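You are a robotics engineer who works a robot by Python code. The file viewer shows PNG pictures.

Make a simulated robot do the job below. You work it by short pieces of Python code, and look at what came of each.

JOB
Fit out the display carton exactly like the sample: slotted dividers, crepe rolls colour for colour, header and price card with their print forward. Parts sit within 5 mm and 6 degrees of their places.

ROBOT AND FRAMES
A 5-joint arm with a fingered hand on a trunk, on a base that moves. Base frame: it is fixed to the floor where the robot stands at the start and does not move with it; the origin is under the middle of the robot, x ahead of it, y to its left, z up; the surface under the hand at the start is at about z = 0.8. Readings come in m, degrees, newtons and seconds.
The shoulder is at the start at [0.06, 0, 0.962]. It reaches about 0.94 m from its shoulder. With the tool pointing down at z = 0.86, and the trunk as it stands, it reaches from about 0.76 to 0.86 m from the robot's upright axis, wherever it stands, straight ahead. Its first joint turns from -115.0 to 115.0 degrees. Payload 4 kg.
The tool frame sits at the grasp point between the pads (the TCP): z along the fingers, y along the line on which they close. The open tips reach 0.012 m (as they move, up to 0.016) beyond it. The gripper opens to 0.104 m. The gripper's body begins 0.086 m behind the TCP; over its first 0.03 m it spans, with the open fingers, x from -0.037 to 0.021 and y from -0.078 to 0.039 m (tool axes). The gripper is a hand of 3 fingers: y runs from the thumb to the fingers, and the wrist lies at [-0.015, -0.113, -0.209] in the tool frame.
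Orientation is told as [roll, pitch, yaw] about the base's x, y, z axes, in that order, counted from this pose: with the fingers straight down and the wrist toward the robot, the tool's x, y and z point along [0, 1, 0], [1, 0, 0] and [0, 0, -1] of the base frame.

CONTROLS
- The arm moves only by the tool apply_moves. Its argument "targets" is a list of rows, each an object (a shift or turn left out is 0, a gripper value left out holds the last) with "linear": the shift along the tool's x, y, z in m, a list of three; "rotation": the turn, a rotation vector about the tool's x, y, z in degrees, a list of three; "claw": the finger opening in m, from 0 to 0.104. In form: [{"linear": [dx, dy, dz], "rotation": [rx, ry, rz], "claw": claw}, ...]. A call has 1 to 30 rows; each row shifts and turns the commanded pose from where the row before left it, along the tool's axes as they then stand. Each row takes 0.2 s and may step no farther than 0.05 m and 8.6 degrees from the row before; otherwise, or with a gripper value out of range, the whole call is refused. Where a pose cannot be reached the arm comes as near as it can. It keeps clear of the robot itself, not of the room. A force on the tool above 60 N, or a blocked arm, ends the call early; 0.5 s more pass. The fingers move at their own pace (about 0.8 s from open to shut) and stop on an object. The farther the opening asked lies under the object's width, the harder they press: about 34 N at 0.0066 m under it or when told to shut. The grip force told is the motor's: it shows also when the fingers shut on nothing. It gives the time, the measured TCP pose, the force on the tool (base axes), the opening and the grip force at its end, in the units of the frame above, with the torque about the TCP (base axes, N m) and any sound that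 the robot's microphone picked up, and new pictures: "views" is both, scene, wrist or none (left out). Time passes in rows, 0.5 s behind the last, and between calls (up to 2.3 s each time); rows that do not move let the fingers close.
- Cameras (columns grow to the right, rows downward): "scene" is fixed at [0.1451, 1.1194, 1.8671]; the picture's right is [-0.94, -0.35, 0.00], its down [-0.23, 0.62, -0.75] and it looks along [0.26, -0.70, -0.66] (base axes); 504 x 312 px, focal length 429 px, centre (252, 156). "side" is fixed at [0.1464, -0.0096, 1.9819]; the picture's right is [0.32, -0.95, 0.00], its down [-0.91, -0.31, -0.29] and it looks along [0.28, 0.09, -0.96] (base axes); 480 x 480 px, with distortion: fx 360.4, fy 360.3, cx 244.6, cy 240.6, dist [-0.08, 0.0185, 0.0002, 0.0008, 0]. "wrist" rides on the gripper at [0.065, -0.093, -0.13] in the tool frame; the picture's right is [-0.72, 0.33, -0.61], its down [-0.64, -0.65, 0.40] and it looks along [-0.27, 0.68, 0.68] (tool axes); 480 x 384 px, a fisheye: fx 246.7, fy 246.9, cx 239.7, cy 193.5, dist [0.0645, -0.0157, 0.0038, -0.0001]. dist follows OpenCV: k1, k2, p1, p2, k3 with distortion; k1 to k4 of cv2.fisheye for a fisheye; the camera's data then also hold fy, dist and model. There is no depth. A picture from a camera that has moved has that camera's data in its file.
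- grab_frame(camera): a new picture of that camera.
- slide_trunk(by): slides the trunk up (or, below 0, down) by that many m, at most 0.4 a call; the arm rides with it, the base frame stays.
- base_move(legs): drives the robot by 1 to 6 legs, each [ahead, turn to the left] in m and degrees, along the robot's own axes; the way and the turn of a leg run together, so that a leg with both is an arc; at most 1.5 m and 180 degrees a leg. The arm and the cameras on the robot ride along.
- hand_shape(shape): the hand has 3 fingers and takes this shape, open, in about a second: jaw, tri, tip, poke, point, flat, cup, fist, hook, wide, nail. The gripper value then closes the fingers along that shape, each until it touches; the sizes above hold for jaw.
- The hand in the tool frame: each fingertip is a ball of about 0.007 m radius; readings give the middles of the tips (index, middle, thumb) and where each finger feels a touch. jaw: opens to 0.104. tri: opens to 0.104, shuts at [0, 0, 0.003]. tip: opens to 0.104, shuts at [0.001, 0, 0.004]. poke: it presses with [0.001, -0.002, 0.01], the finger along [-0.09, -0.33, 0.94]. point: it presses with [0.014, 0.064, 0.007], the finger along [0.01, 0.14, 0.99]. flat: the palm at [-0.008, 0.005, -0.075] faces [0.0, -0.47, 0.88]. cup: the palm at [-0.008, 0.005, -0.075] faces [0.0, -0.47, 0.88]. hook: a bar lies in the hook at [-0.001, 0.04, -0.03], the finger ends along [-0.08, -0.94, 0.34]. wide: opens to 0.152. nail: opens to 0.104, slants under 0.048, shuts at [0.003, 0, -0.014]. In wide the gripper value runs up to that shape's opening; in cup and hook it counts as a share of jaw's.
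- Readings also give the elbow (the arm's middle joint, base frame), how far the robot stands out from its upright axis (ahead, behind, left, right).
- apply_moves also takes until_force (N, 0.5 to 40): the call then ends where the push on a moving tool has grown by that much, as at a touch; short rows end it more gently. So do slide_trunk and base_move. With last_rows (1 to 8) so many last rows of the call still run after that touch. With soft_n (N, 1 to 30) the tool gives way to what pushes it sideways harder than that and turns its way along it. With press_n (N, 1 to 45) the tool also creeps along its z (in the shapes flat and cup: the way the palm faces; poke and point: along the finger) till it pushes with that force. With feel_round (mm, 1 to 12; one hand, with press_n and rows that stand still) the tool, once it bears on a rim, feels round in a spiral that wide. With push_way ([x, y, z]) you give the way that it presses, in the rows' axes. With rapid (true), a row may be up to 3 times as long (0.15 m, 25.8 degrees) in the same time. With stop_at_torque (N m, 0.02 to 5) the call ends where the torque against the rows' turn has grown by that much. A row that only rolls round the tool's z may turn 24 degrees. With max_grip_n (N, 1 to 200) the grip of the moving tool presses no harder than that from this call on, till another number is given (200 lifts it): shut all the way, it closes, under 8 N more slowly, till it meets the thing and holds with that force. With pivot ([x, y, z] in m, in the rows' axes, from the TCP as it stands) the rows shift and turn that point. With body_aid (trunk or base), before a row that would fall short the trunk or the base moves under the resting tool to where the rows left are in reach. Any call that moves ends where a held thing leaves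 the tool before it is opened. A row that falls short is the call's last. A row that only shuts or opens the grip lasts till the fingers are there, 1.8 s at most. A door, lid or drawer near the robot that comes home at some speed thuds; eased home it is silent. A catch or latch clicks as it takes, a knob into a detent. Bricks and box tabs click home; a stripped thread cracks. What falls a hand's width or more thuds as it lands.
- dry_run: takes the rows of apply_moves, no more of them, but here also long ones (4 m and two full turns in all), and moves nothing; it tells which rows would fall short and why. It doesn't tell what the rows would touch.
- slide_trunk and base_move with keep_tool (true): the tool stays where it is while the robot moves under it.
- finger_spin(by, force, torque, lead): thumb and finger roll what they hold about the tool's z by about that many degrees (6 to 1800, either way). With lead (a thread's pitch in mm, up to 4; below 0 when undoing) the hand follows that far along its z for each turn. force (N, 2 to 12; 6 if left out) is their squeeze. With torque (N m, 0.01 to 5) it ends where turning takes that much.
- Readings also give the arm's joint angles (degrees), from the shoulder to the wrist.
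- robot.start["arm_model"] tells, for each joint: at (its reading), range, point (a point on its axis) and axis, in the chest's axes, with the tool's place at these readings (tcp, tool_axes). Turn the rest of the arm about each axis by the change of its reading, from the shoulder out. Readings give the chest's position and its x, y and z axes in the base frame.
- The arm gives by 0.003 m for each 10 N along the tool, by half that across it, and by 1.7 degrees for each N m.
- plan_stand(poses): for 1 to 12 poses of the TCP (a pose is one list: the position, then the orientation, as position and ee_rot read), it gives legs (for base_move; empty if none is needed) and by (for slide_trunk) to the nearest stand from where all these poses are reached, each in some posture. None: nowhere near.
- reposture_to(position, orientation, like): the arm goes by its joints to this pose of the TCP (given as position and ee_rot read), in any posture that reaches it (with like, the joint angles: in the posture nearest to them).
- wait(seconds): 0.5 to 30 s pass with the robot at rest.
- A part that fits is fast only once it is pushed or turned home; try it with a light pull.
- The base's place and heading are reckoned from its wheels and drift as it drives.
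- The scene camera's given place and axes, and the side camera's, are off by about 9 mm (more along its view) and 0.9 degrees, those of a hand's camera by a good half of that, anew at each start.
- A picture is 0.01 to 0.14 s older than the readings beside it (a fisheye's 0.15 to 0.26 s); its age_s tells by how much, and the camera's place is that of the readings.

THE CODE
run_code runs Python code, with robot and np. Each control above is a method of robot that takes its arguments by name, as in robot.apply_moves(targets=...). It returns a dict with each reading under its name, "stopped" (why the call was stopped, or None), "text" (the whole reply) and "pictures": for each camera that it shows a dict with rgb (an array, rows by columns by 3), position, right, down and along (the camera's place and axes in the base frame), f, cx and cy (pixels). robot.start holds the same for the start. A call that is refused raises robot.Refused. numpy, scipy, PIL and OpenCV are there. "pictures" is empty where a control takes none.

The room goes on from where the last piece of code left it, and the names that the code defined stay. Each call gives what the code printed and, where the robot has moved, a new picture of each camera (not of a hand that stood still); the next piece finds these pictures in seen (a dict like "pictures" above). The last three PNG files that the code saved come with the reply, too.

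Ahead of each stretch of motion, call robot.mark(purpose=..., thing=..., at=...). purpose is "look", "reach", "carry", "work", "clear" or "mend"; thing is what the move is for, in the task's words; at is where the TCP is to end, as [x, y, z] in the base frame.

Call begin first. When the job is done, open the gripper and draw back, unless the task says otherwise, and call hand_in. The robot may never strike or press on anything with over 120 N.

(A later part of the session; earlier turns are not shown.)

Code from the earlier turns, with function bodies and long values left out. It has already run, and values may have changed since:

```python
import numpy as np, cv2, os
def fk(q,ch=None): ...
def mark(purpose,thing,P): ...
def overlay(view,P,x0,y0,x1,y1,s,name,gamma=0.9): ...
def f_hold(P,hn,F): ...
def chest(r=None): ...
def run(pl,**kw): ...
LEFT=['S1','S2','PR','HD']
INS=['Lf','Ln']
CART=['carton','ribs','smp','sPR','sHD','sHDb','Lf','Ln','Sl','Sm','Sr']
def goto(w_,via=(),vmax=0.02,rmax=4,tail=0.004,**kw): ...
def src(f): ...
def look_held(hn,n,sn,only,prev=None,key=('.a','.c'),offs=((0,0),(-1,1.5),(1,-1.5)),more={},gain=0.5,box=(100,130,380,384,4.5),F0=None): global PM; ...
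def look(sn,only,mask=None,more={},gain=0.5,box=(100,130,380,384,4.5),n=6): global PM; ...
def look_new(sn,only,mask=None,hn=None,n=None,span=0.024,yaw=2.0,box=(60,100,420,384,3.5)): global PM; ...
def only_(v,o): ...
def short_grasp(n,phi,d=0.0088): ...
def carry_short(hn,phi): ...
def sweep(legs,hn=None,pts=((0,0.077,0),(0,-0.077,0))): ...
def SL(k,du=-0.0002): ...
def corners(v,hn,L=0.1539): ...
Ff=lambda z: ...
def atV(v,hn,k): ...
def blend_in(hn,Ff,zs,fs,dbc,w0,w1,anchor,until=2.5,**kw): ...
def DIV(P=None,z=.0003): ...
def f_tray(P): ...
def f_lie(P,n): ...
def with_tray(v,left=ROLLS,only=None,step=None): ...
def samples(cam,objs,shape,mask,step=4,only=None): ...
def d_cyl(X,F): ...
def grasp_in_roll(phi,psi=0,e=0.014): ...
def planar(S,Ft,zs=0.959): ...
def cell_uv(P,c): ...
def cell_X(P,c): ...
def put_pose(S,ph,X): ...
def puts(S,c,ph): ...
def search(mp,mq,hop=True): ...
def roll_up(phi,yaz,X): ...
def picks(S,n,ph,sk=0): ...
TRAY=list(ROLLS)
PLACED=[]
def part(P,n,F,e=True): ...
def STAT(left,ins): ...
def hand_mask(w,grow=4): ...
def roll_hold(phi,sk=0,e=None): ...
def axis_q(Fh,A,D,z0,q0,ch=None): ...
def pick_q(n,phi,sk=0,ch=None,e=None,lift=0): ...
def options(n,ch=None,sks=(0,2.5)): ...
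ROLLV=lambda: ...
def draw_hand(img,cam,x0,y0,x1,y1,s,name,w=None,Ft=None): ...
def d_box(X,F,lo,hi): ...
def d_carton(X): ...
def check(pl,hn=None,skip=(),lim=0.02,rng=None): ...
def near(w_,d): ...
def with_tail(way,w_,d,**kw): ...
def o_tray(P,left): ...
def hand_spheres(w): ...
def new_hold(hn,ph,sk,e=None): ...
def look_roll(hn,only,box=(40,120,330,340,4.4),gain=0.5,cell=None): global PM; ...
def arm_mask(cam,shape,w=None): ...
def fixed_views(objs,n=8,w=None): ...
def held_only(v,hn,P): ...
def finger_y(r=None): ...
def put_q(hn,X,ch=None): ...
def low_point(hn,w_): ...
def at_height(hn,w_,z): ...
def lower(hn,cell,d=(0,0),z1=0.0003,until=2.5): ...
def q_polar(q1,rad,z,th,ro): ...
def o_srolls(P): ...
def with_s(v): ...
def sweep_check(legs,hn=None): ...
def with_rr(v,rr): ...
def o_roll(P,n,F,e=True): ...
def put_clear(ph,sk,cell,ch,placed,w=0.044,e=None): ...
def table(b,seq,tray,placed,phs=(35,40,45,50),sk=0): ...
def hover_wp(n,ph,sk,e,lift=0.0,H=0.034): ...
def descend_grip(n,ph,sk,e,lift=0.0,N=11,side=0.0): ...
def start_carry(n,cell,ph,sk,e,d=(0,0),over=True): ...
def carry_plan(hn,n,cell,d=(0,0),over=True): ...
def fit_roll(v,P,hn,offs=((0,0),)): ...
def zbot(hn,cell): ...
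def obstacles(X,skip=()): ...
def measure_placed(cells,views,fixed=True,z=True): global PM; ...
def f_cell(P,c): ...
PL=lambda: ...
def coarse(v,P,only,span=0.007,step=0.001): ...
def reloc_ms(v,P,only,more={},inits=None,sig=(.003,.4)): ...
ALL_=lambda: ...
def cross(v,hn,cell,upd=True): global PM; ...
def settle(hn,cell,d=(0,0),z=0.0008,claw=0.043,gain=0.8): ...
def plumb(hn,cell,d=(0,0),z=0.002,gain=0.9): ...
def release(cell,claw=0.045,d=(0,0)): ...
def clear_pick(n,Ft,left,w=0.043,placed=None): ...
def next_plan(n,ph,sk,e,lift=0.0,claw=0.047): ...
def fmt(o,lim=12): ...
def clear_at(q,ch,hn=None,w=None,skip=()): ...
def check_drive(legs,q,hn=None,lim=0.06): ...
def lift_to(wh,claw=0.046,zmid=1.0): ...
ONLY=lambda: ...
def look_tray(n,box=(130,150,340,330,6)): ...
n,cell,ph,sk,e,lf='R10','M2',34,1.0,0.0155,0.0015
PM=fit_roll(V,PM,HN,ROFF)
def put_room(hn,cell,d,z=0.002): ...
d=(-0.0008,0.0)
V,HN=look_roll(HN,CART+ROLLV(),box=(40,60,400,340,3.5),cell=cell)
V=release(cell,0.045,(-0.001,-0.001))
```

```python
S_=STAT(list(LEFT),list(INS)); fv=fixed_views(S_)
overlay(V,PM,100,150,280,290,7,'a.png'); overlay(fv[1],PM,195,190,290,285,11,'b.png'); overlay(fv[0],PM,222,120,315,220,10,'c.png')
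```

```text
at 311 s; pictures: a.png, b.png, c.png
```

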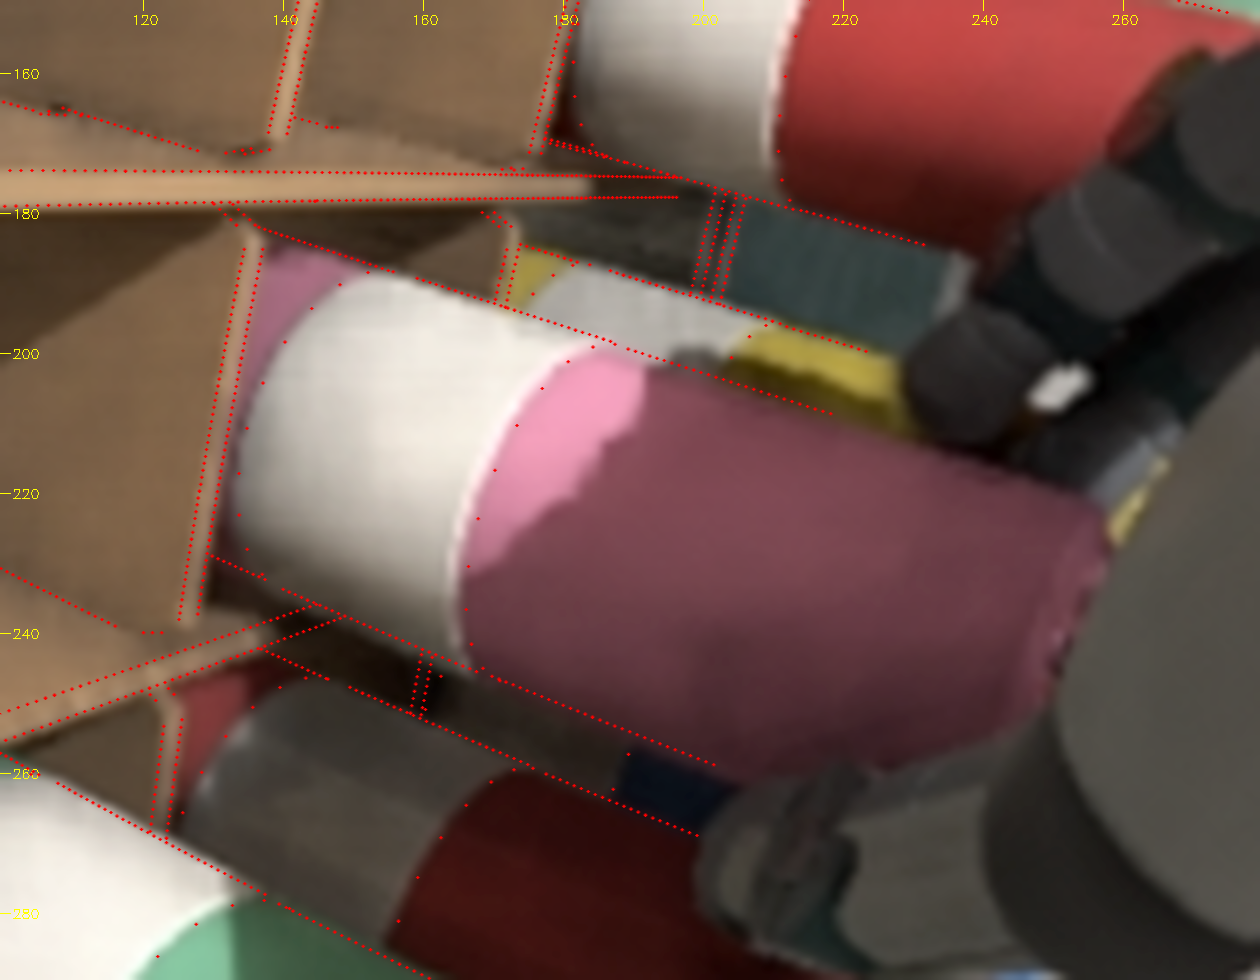

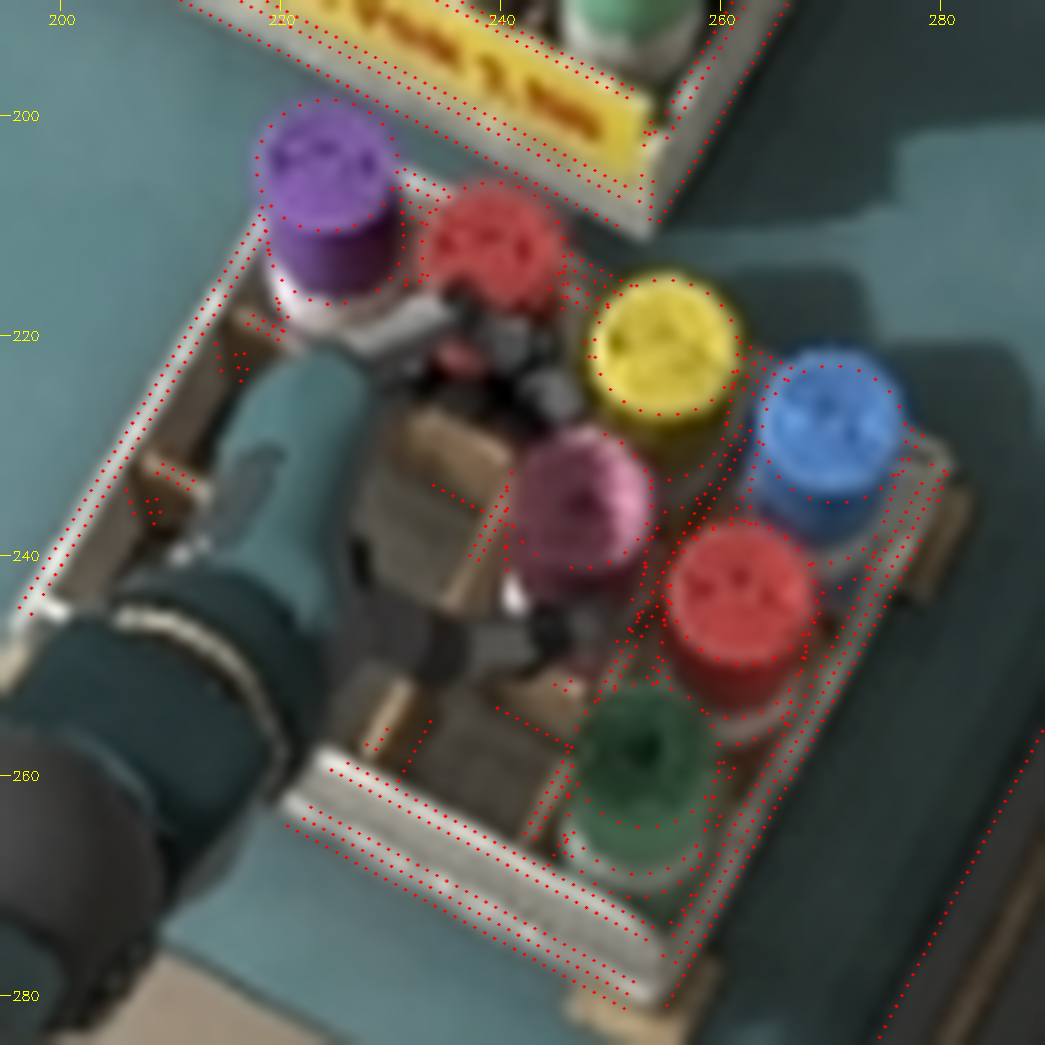

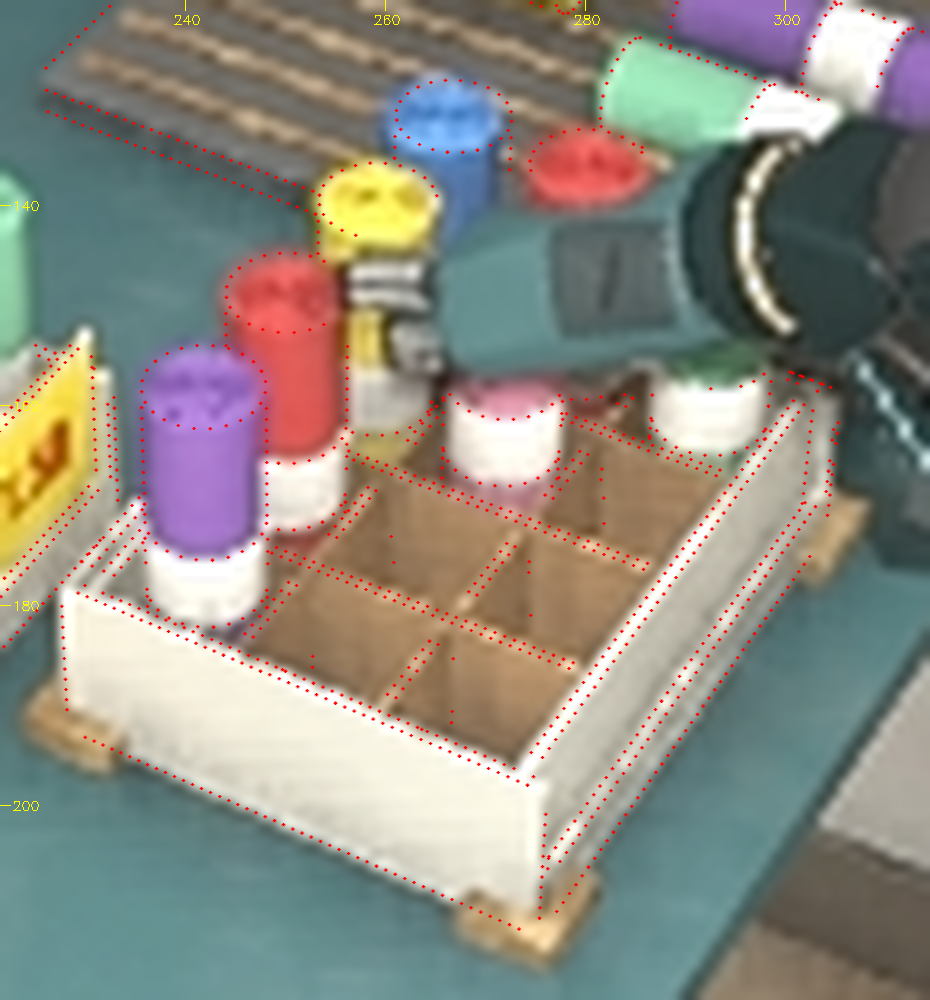

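```python
n,cell,ph,sk,e,lf='R14','M3',42,1.0,0.0135,0.0025
pl,c_=next_plan(n,ph,sk,e,lf); print(c_)
if c_>0.011:
    mark('reach','blue crepe roll',pick_q(n,ph,sk,e=e,lift=lf)[2][1]); r=run(pl); V=look_tray(n,box=(130,130,380,340,5))
    measure_placed(PLACED,[],z=False,fixed=True)
```

```text
R14 psi -11.3 q [98.1 63.  46.  25.2 67.1] {'R13': (4.3, 'thumb'), 'tray': (1.5, 'middle'), 'rail': (5.6, 'middle')}
  rows 30 q min [ 65.  -1.  41. -11. -66.] max [ 98.5  62.3 128.4  31.3  67.1] {'M2': (15.3, 'index', 4), 'R14': (15.5, 'middle', 29)}
0.015340453511394587
t 317.1 | stop - | P [ 0.5655 -0.2572  0.8671] F [-1.   0.4  1. ] grip 0.0446 0.0 q [98.4 62.7 41.3 30.4 66.7]
   err mm [ 2.2 -0.  -3. ] deg [-0.11 -0.    0.45] rows 30
reloc [0.69]
R14.u -0.0001(0.0001), R14.v 0.0002(0.0001)
hand vs plan [ 2.3 -3.5 -1.2] [-0.02 -0.75  0.36]
  commanded - seen [-0.2 -0.1  0.9]
tool in roll [ 38.  -11.  134.2]
scene_now n 315 / 360 med|r| 0.31
side_now n 285 / 349 med|r| 0.24
{'B1': [0.9, 0.4], 'M1': [-0.8, -1.6], 'B2': [-1.8, -2.8], 'F1': [0.3, 0.5], 'B3': [0.4, -0.4], 'B4': [0.1, -0.8], 'M2': [0.5, -3.5]} rfz 0.81
at 317 s; pictures: scene, wrist, side, c.png
```

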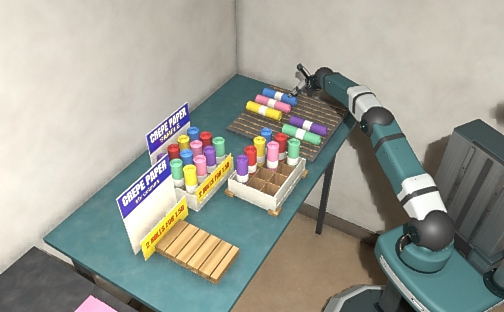

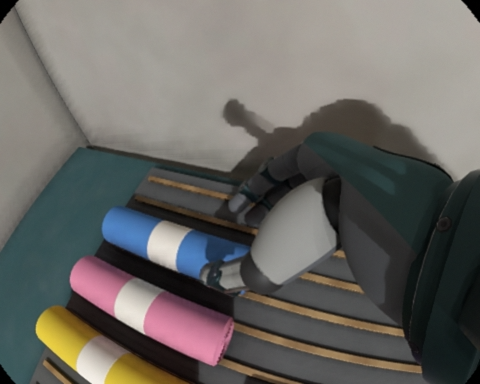

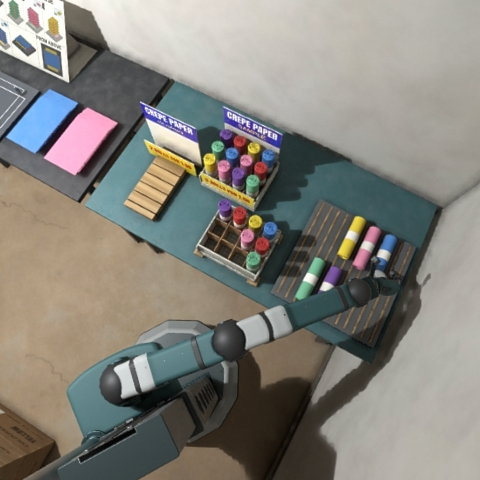

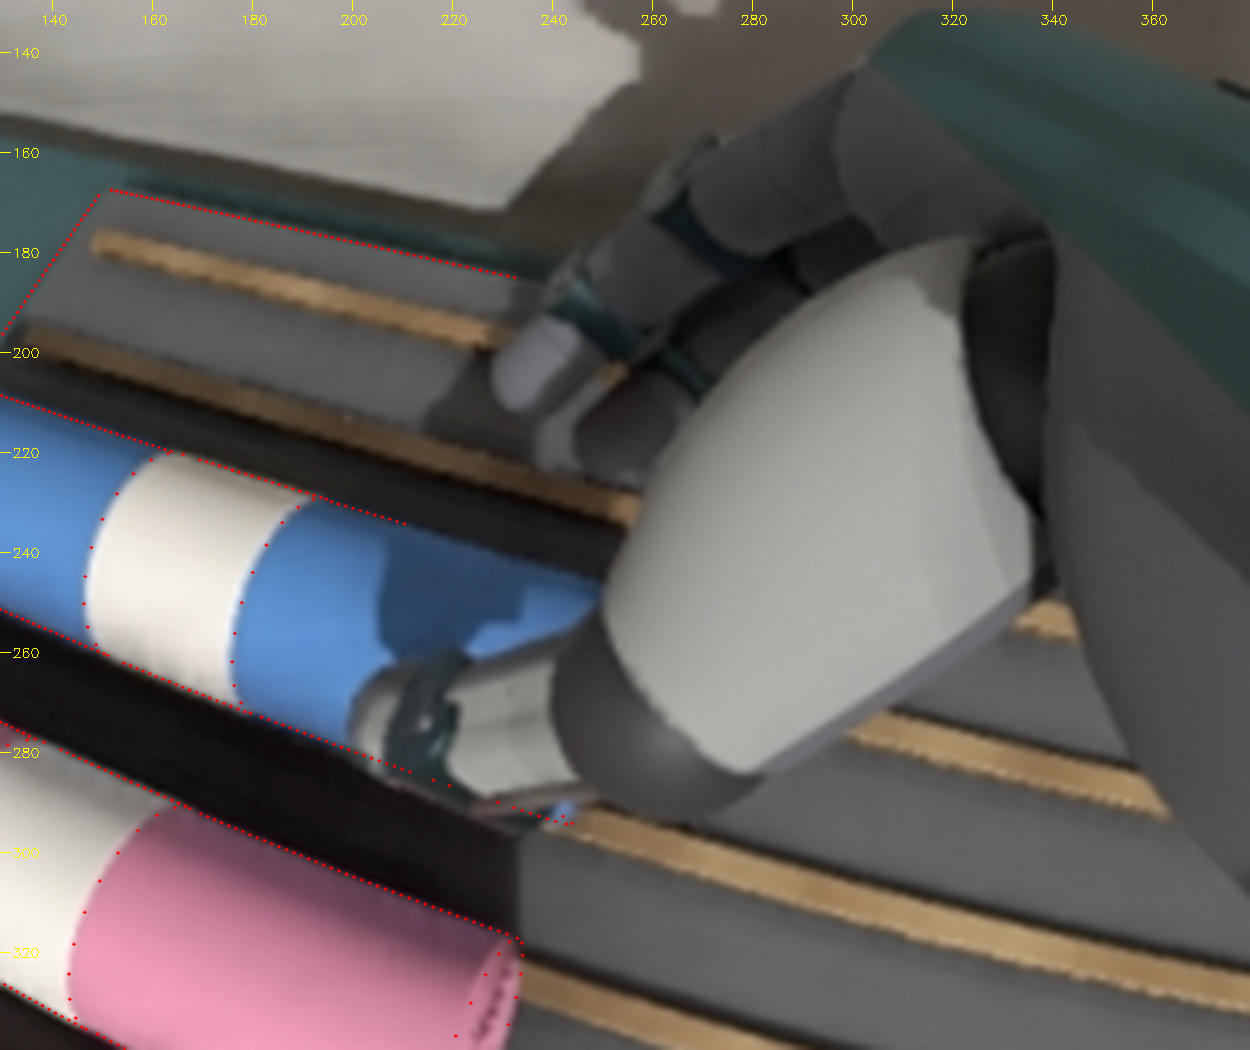

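```python
ok=descend_grip(n,ph,sk,e,lf,side=0.0); print(ok)
if ok:
    HN,pl,c_=start_carry(n,cell,ph,sk,e,(-0.002,0.004),over=True); print(c_)
```

```text
psi -12.5 dist 34.5 side [ 2.2 -2.9 -0.6]
t 319.3 | stop - | P [ 0.5627 -0.2491  0.8377] F [ 0.5 -0.1  0.7] grip 0.045 0.1 q [97.9 62.6 46.  27.2 67.6]
   touch [None, [-0.0163, 0.0287, 0.0121], None]
   err mm [-0.6  1.3  0.9] deg [ 0.1   0.8  -0.13] rows 8
t 320.6 | stop - | P [ 0.5627 -0.2505  0.8367] F [ 0.6 -2.2  0.4] grip 0.0327 11.0 q [98.  62.6 46.  27.1 67.6]
   mean force [-0.11, -1.34, 0.43]
   touch [[0.006, 0.0197, 0.0053], [-0.0133, 0.0218, 0.0071], [-0.0001, -0.0192, 0.003]]
   tips [[0.0056, 0.0242, 0.0047], [-0.0115, 0.0246, 0.0045], [0.0004, -0.024, 0.0034]]
True
  rows 30 q min [ 58.  -7.  44.  11. -60.] max [ 98.   62.3 118.3  34.5  67.3] {'B1': (17.1, 'roll', 15), 'B2': (24.7, 'roll', 17), 'M2': (21.1, 'roll', 29), 'B3': (16.0, 'roll', 29), 'carton': (12.9, 'roll', 29)}
0.012856651949450612
at 321 s; pictures: scene, wrist, side
```

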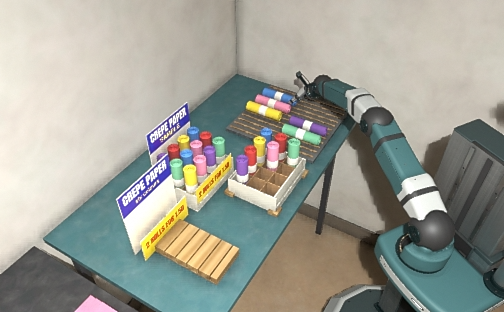

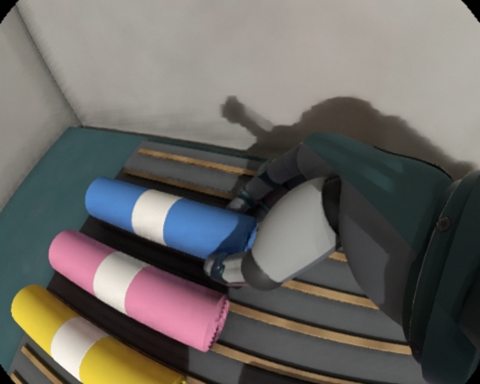

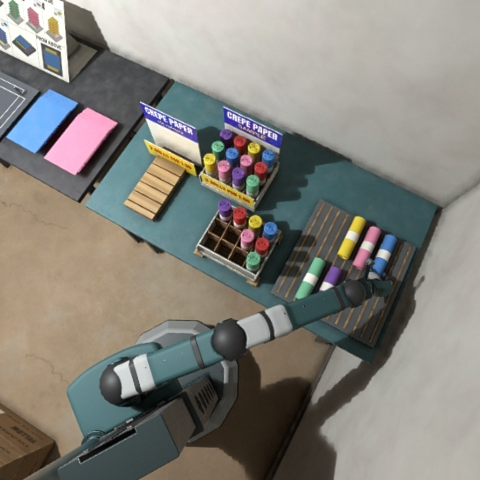

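```python
PM[HN+'.b']=5.5; pl=carry_plan(HN,n,cell,(-0.003,0.004),True); c_=check(pl,HN,rng=(4,0),lim=0.03)
assert c_>0.011
mark('carry','blue crepe roll',pl[0][-1][0]); r=run(pl)
V,HN=look_roll(HN,CART+ROLLV(),box=(40,60,400,340,3.5),cell=cell); cross(V,HN,cell)
d=(-0.0005,0.0015); put_room(HN,cell,d)
```

```text
rows 30 q min [ 58.  -6.  44.  13. -58.] max [ 98.   62.3 117.   34.6  67.3] {'B1': (17.4, 'roll', 15), 'B2': (25.6, 'roll', 17), 'M2': (21.3, 'roll', 29), 'B3': (17.0, 'roll', 29), 'carton': (12.9, 'roll', 29)}
t 327.1 | stop - | P [0.4304 0.2292 1.0198] F [ 1.  -0.3  0. ] grip 0.033 7.7 q [ 58.4  -2.2 116.4  13.7 -57.7]
   touch [[0.0057, 0.0187, 0.0047], [-0.0092, 0.0185, 0.0017], [0.0014, -0.02, 0.0025]]
   err mm [ 3.5 -0.6  3.1] deg [-0.09  1.    0.14] rows 30
hold [(0.64, (0, 0))]
hR14_v96.x -0.0028(0.0006), hR14_v96.y 0.0006(0.0004), hR14_v96.z -0.0023(0.0004), hR14_v96.a 0.8804(0.1188), hR14_v96.b 5.1143(0.1604), hr 0.0200(0.0001)
reloc [0.68]
hand vs plan [2.6 4.5 5.1] [-0.24  0.94  0.05]
  commanded - seen [-0.9  0.3 -0.9]
bottom vs cell [-5.   6.4 80.9] top [ -0.1   7.8 230.8]
hR14_v96.x -0.0031(0.0003), hR14_v96.z -0.0026(0.0002), hR14_v96.a 0.7478(0.1248), hR14_v96.b 5.1246(0.1444)
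joint: bottom vs cell [-4.4  6.5 81.4] top [  0.2   7.7 231.3]
az 41
0.037 {'B4': (5.9, 'middle')}
0.043 {'B3': (7.0, 'middle'), 'B4': (3.5, 'middle')}
0.046 {'B3': (6.6, 'middle'), 'B4': (2.3, 'middle')}
at 327 s; pictures: scene, wrist, side, c.png
```

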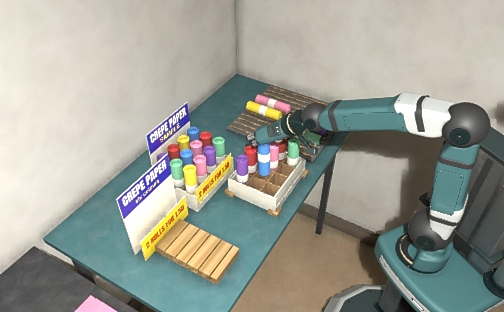

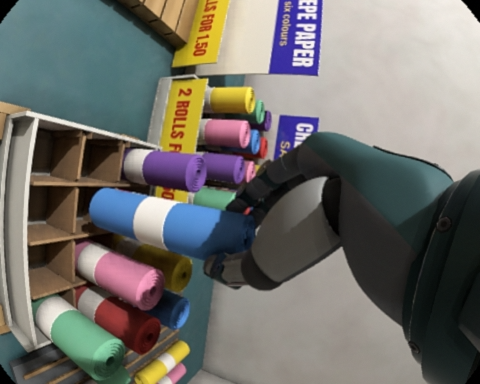

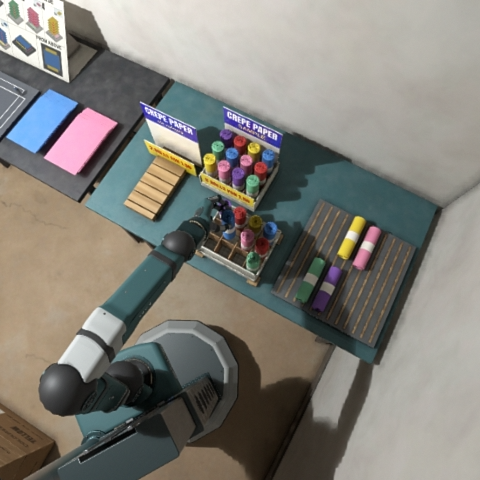

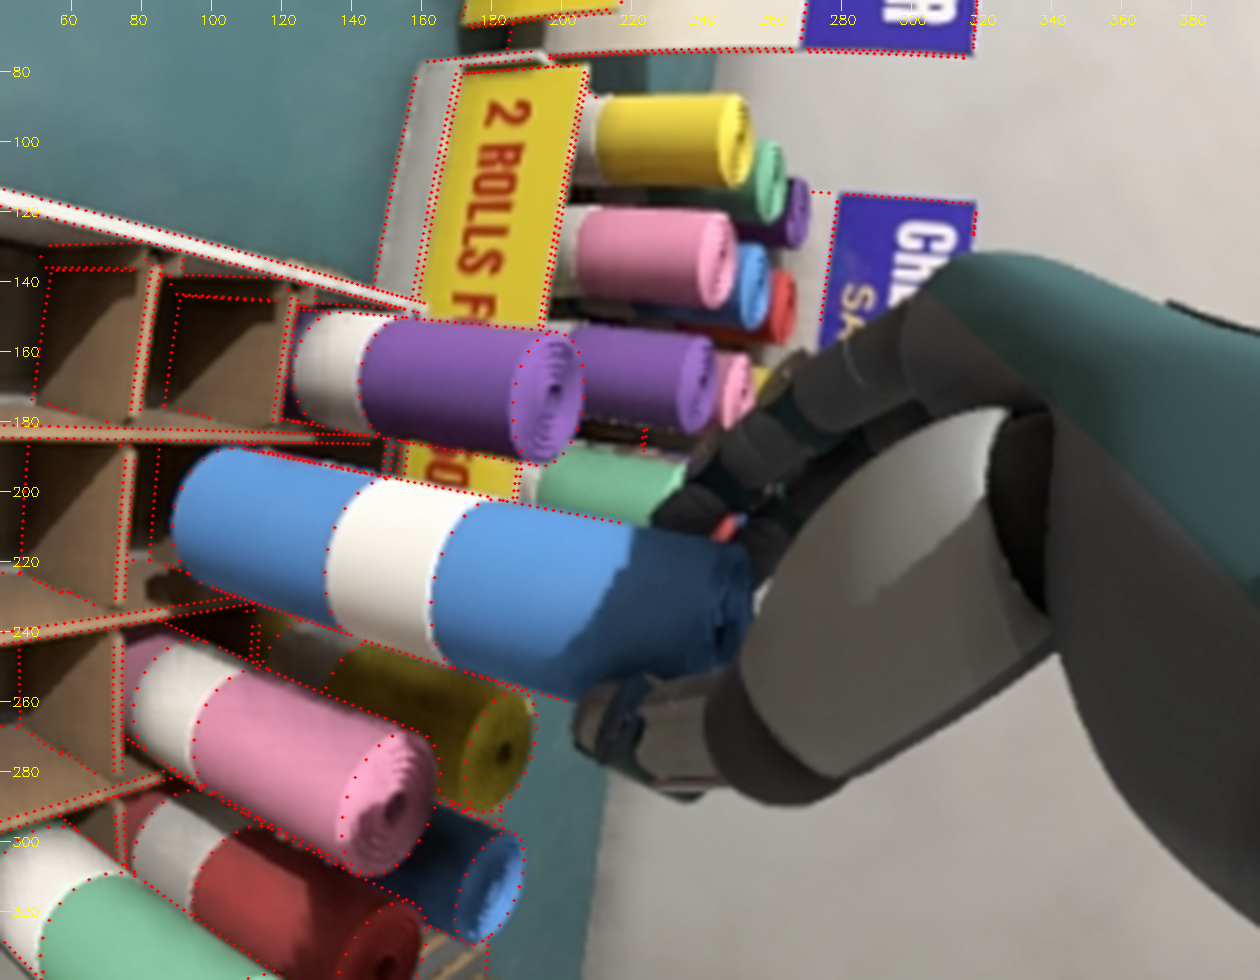

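```python
d=(-0.0008,0.002); r=lower(HN,cell,d,z1=0.004)
V,HN=look_roll(HN,CART+ROLLV(),box=(40,60,400,340,3.5),cell=cell); cross(V,HN,cell)
```

```text
correction mm [ 0.3 -5.8 -0. ] q [ 0.7 -0.4  1.3 -2.6  0.5]
  rows 18 q min [ 59.  -2. 118.  -2. -57.] max [ 59.    3.1 125.1  11.8 -57.1] {}
t 331.1 | stop - | P [0.4293 0.2303 0.9428] F [-0.8  0.3 -1.1] grip 0.033 7.7 q [ 58.9   3.2 125.   -2.  -56.8]
   touch [[0.0061, 0.0186, 0.0053], [-0.009, 0.0194, 0.0023], [0.0008, -0.0194, 0.0034]]
   err mm [ 0.4  1.5 -1.5] deg [ 0.39  0.27 -0.13] rows 18
hold [(0.67, (0, 0))]
hR14_v97.x -0.0024(0.0006), hR14_v97.y 0.0009(0.0004), hR14_v97.z -0.0028(0.0004), hR14_v97.a 0.0470(0.2339), hR14_v97.b 6.5251(0.3203), hr 0.0200(0.0001)
reloc [0.7]
hand vs plan [ 0.4  0.7 -1.6] [ 0.32  0.23 -0.19]
  commanded - seen [ 0.  -0.7  0.6]
bottom vs cell [1.8 2.2 1.5] top [ -1.4   3.  151.4]
hR14_v97.x -0.0027(0.0004), hR14_v97.z -0.0024(0.0003), hR14_v97.a 0.3054(0.2655), hR14_v97.b 5.7792(0.3403)
joint: bottom vs cell [0.4 3.  2.6] top [ -1.    2.7 152.6]
at 331 s; pictures: scene, wrist, side, c.png
```

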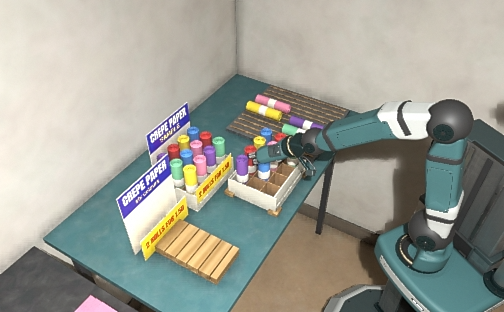

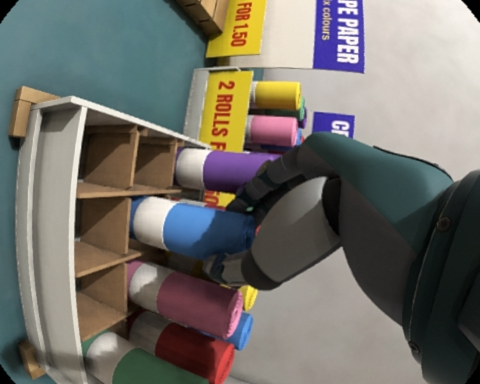

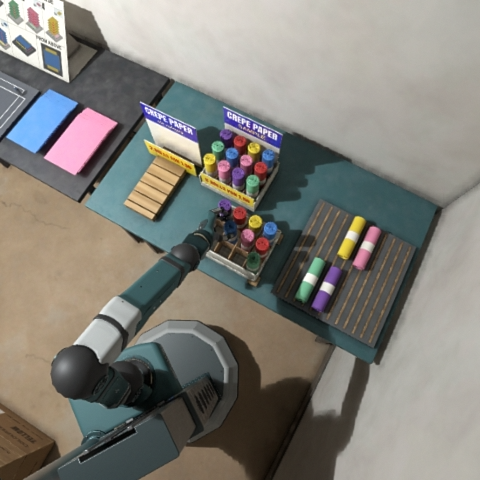

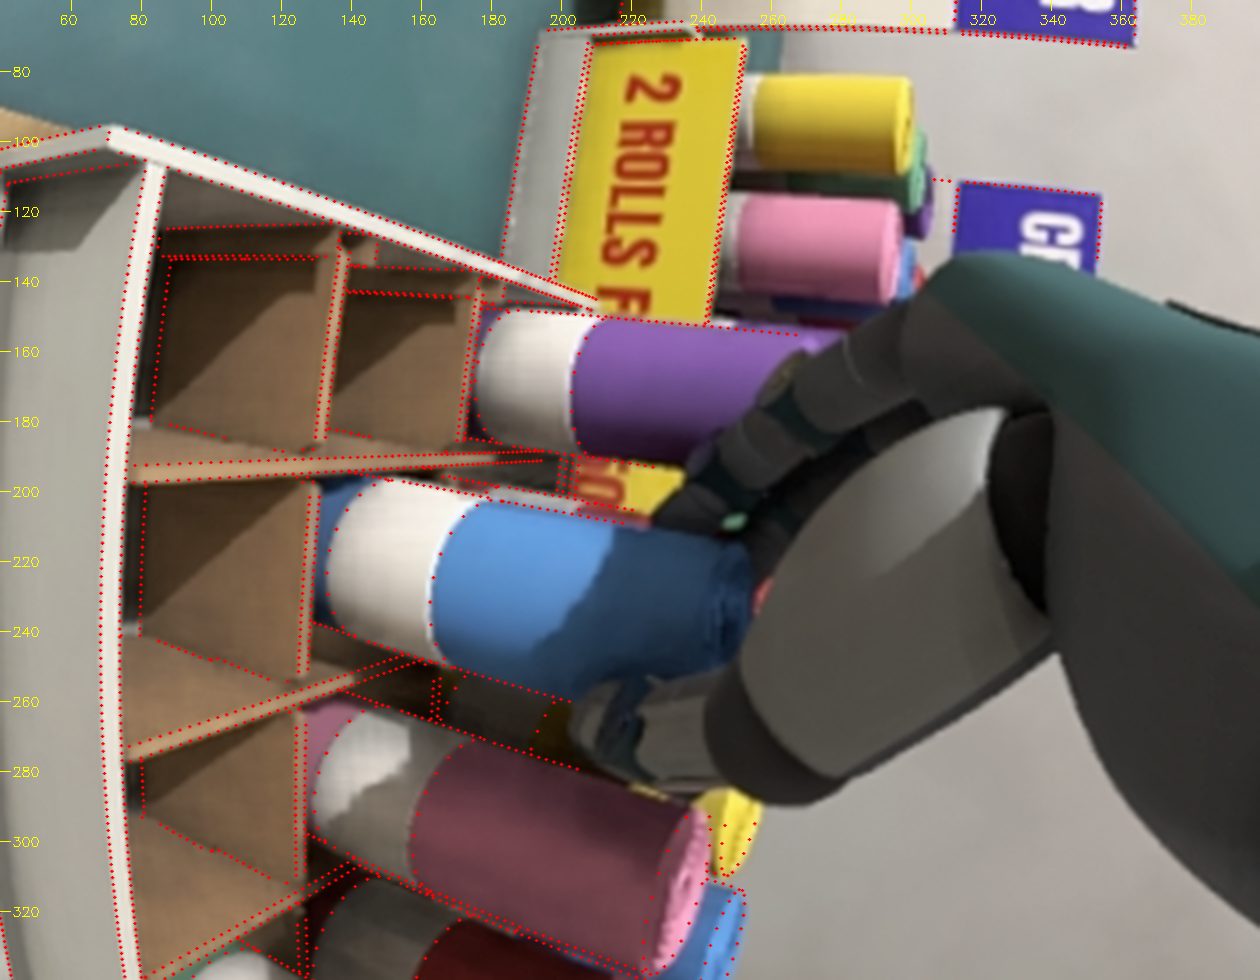

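```python
V=release(cell,0.044,(0.0005,0.0015)); measure_placed([cell,'M2','B4'],[V],z=False,fixed=True)
for ph_ in(34,37,40):
    q_,ps,F_=pick_q('R02',ph_,1.0,e=0.015,lift=0.002); print(ph_,round(ps,1),np.round(q_),fmt(clear_pick('R02',F_,TRAY,0.046)),put_clear(ph_,1,'F2',chest(),PLACED,e=0.015))
```

```text
t 332.2 | stop - | P [0.4294 0.2296 0.9428] F [-0.   0.2 -0.6] grip 0.0431 0.1 q [ 58.9   3.3 125.   -2.1 -56.8]
   mean force [0.12, 0.02, -0.07]
   tips [[0.006, 0.0289, 0.0034], [-0.0108, 0.0288, 0.0043], [-0.0002, -0.0302, 0.0029]]
reloc [0.6, 0.6, 0.6, 0.61, 0.6]
hand vs plan [ 0.2  0.8 -1.5] [ 0.11  0.09 -0.03]
  commanded - seen [-0.1 -0.3  0.4]
v98 n 179 / 193 med|r| 0.25
scene_now n 82 / 93 med|r| 0.26
side_now n 79 / 100 med|r| 0.28
{'M3': [0.4, 2.5], 'M2': [0.0, -4.1], 'B4': [-0.4, -0.6]} rfz 0.81
34 -12.8 [101.  27. 107.   6.  61.] {'R01': (4.5, 't'), 'tray': (1.3, 'm'), 'rail': (5.4, 'm')} (40, {'M2': (5.8, 'm'), 'M3': (1.2, 'm')}, (-17, 139))
37 -10.7 [101.  27. 110.   0.  62.] {'R01': (4.0, 't'), 'tray': (1.9, 'm'), 'rail': (6.0, 'm')} (38, {'M2': (4.8, 'm'), 'M3': (0.8, 'm')}, (-16, 137))
40 -8.5 [101.  27. 113.  -6.  62.] {'R01': (3.4, 't'), 'tray': (2.6, 'm'), 'rail': (6.7, 'm')} (37, {'M2': (3.9, 'm'), 'M3': (0.5, 'm')}, (-15, 136))
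at 332 s; pictures: scene, wrist, side
```

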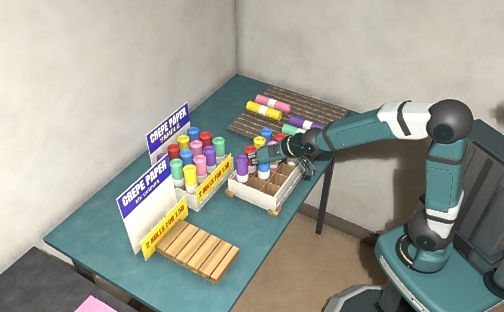

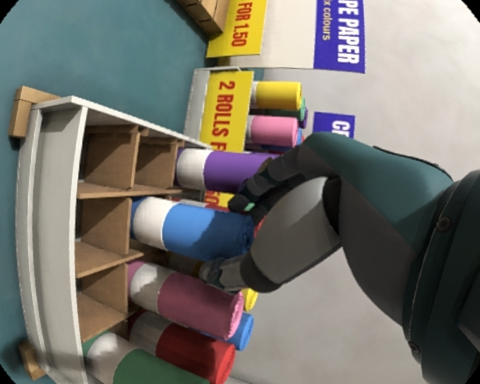

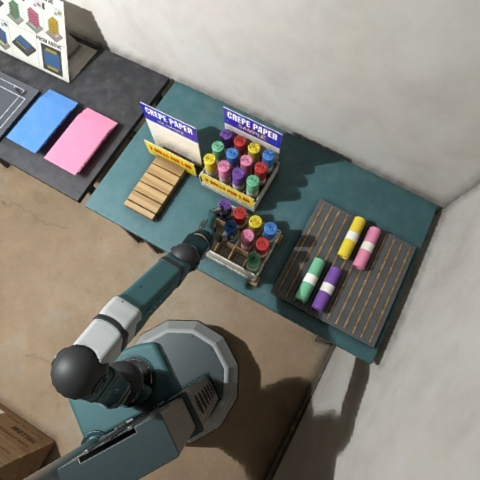

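```python
n,cell,ph,sk,e,lf='R02','F2',37,1.0,0.0145,0.002
pl,c_=next_plan(n,ph,sk,e,lf); print(c_)
if c_>0.011:
    mark('reach','purple crepe roll',pick_q(n,ph,sk,e=e,lift=lf)[2][1]); r=run(pl); V=look_tray(n,box=(130,130,380,340,5))
    measure_placed(PLACED,[],z=False,fixed=True)
```

```text
R02 psi -10.7 q [101.   27.  110.2   0.3  61.6] {'R01': (4.0, 'thumb'), 'tray': (1.9, 'middle'), 'rail': (6.0, 'middle')}
  rows 29 q min [ 59.  -2. 108.  -2. -57.] max [101.6  24.  124.8  17.2  61.6] {'M3': (19.2, 'index', 4), 'R02': (15.7, 'middle', 28)}
0.01570246074900566
t 338.3 | stop - | P [ 0.3736 -0.1368  0.8708] F [0.2 0.  0.1] grip 0.045 0.0 q [101.5  23.9 108.4   5.1  61.6]
   err mm [0.5 0.4 1. ] deg [ 0.05 -0.21  0.09] rows 29
reloc [0.62, 0.62, 0.62, 0.24, 0.62]
R02.u -0.0010(0.0001), R02.v -0.0000(0.0001)
hand vs plan [-1.4 -5.   0.2] [ 0.65 -0.6   0.11]
  commanded - seen [ 0.4 -0.2 -0.1]
tool in roll [ 39.1 -11.9 135.9]
scene_now n 355 / 391 med|r| 0.29
side_now n 331 / 401 med|r| 0.24
{'B1': [0.9, 0.4], 'M1': [-0.7, -1.5], 'B2': [-2.3, -2.6], 'F1': [0.4, 0.6], 'B3': [0.3, -0.7], 'B4': [-0.1, -1.1], 'M2': [0.6, -3.3], 'M3': [0.1, 3.0]} rfz 0.81
at 338 s; pictures: scene, wrist, side, c.png
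```

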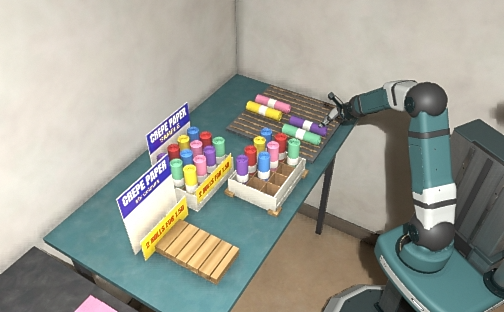

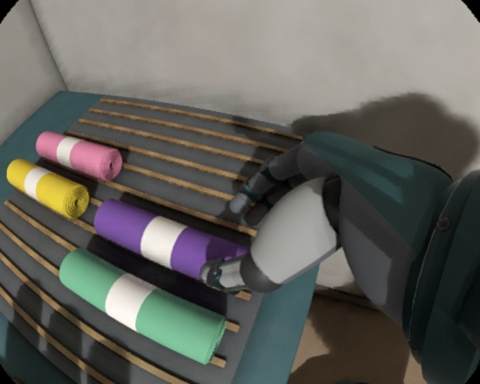

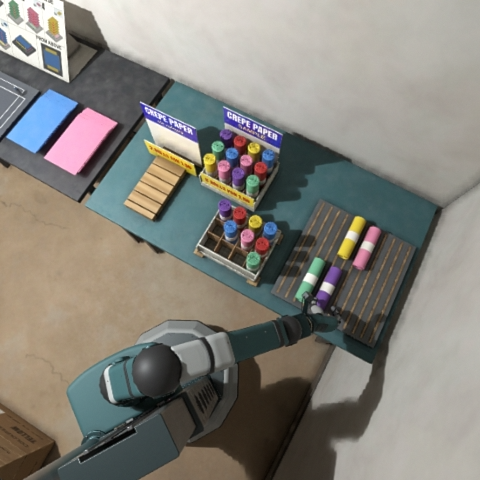

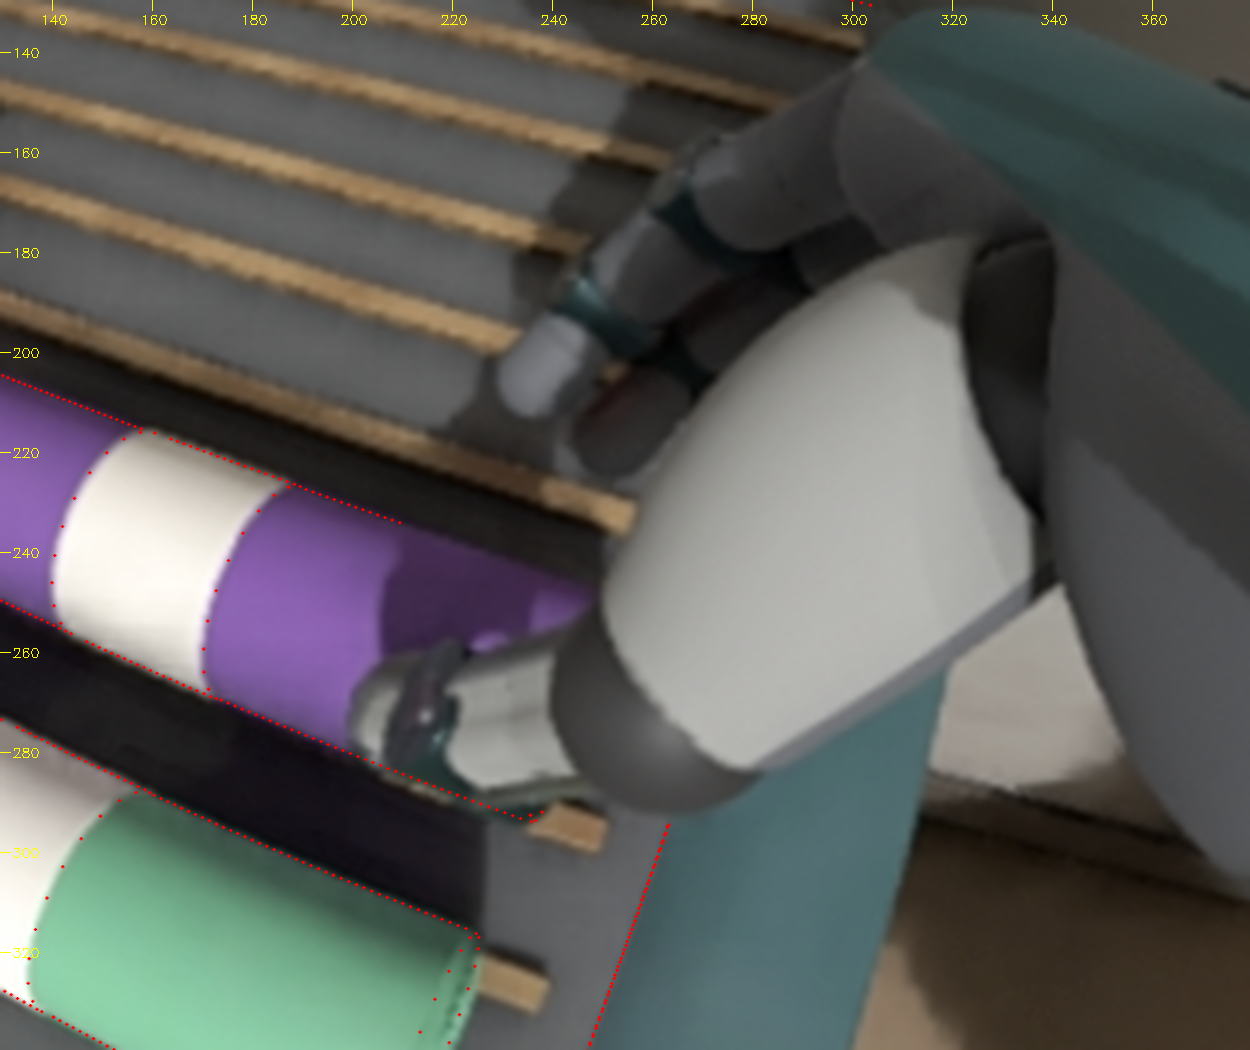

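```python
lf=0.003
ok=descend_grip(n,ph,sk,e,lf,side=0.0); print(ok)
if ok:
    HN,pl,c_=start_carry(n,cell,ph,sk,e,(-0.001,0.001),over=True); PM[HN+'.b']=5.0; PM[HN+'.x']=-0.0028
    pl=carry_plan(HN,n,cell,(-0.001,0.001),True); c_=check(pl,HN,rng=(4,0),lim=0.03)
    for (p,R),q in list(zip(pl[0],pl[2]))[::2]: F=f_hold(PM,HN,(R,p)); print(np.round(p,3),np.round(F[1],3),np.round(q,1))
```

```text
psi -12.4 dist 34.3 side [ 0.  -4.  -0.9]
t 340.4 | stop - | P [ 0.3727 -0.1317  0.8369] F [ 0.1 -0.7  0. ] grip 0.045 0.0 q [100.7  26.7 110.1   1.6  62.3]
   touch [None, [-0.0146, 0.0297, 0.0123], None]
   err mm [ 0.7 -0.7 -0.4] deg [-0.7   0.3  -0.04] rows 8
t 342.3 | stop - | P [ 0.3725 -0.1317  0.8369] F [-0.4 -2.9  0.8] grip 0.0364 11.4 q [100.7  26.6 110.2   1.4  62.3]
   mean force [-0.15, -0.59, 0.23]
   touch [[0.0058, 0.0211, 0.0045], [-0.0133, 0.0222, 0.0075], [0.001, -0.0182, 0.0022]]
   tips [[0.0061, 0.025, 0.0045], [-0.0108, 0.026, 0.0044], [0.001, -0.0241, 0.0032]]
True
  rows 30 q min [ 64. -16. 108.   3. -65.] max [100.7  25.8 130.1  27.6  62.2] {'M1': (15.5, 'roll', 12), 'F1': (14.1, 'roll', 27), 'M2': (15.2, 'roll', 27), 'carton': (12.9, 'roll', 29)}
  rows 30 q min [ 64. -16. 107.   3. -63.] max [100.7  25.8 129.1  29.   62.2] {'M1': (16.0, 'roll', 12), 'F1': (14.2, 'roll', 27), 'M2': (15.2, 'roll', 27), 'carton': (12.9, 'roll', 29)}
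[ 0.372 -0.131  0.844] [ 0.507 -0.127  0.826] [100.7  25.8 110.    2.8  62.2]
[ 0.372 -0.125  0.897] [ 0.507 -0.119  0.879] [100.2  20.  108.7   9.9  62.1]
[ 0.372 -0.095  0.961] [ 0.503 -0.069  0.934] [ 97.9  12.2 107.8  17.5  52.4]
[ 0.372 -0.066  0.999] [ 0.493 -0.02   0.958] [ 95.4   7.4 107.3  21.2  39.9]
[ 0.371 -0.039  1.026] [0.478 0.023 0.969] [ 92.7   3.7 107.1  23.6  27.5]
[ 0.371 -0.012  1.048] [0.46  0.06  0.976] [ 89.7   0.5 107.   25.4  15.3]
[0.371 0.016 1.069] [0.441 0.093 0.981] [ 86.3  -2.5 107.1  26.9   3.4]
[0.371 0.045 1.088] [0.422 0.119 0.986] [ 82.7  -5.4 107.3  28.2  -8.4]
[0.37  0.073 1.105] [0.404 0.139 0.99 ] [ 78.8  -8.  107.7  28.9 -20.1]
[0.37  0.102 1.116] [0.389 0.153 0.992] [ 74.9 -10.4 108.9  28.8 -31.7]
[0.37  0.13  1.121] [0.379 0.162 0.99 ] [ 70.8 -12.7 111.1  27.4 -43.3]
[0.369 0.158 1.118] [0.373 0.169 0.983] [ 66.7 -14.8 114.6  24.5 -55. ]
[0.369 0.179 1.083] [0.373 0.174 0.947] [ 63.8 -15.4 121.8  17.  -63.1]
[0.374 0.175 1.03 ] [0.378 0.171 0.894] [ 64.2 -12.1 127.8   7.8 -63.1]
[0.375 0.174 1.019] [0.379 0.169 0.883] [ 64.4 -11.1 128.7   5.7 -63.1]
at 342 s; pictures: scene, wrist, side
```

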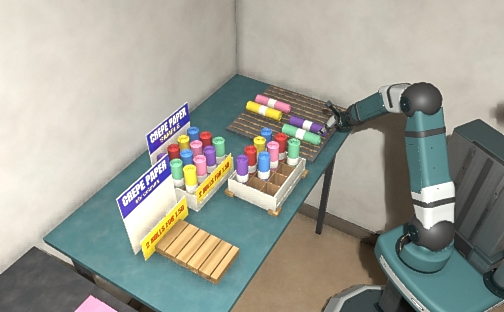

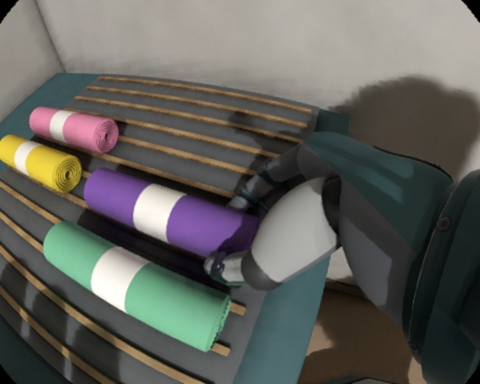

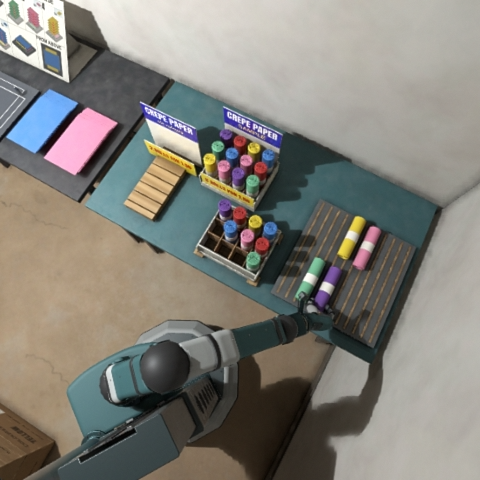

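```python
mark('carry','purple crepe roll',pl[0][-1][0]); r=run(pl)
V,HN=look_roll(HN,CART+ROLLV(),box=(40,60,400,340,3.5),cell=cell); cross(V,HN,cell)
d=(-0.0005,0.0005); put_room(HN,cell,d)
```

```text
t 348.8 | stop - | P [0.3767 0.177  1.0119] F [-0.3 -0.1 -0.1] grip 0.0349 10.9 q [ 64.2 -10.9 129.3   5.  -63.4]
   touch [[0.0061, 0.0195, 0.0038], [-0.0089, 0.0198, 0.0032], [0.0008, -0.0194, 0.0019]]
   err mm [ 1.4  3.  -3.8] deg [-0.88  0.45  0.27] rows 30
hold [(0.64, (0, 0))]
hR02_v100.x -0.0020(0.0006), hR02_v100.y -0.0004(0.0004), hR02_v100.z -0.0002(0.0003), hR02_v100.a -0.3194(0.1408), hR02_v100.b 2.3646(0.2221), hr 0.0200(0.0001)
reloc [0.66]
hand vs plan [ 1.6  7.8 -3.1] [-0.85  0.48  0.25]
  commanded - seen [ 0.2 -0.7  0. ]
bottom vs cell [-4.  13.  74.9] top [  0.9   9.3 224.8]
hR02_v100.x -0.0018(0.0003), hR02_v100.z 0.0002(0.0002), hR02_v100.a -0.1167(0.1261), hR02_v100.b 1.7656(0.1619)
joint: bottom vs cell [-5.4 13.9 76.1] top [  0.9   9.3 225.9]
az 39
0.037 {'M3': (5.6, 'middle')}
0.043 {'M2': (7.5, 'middle'), 'M3': (3.8, 'middle')}
0.046 {'M2': (7.0, 'middle'), 'M3': (2.7, 'middle')}
at 349 s; pictures: scene, wrist, side, c.png
```

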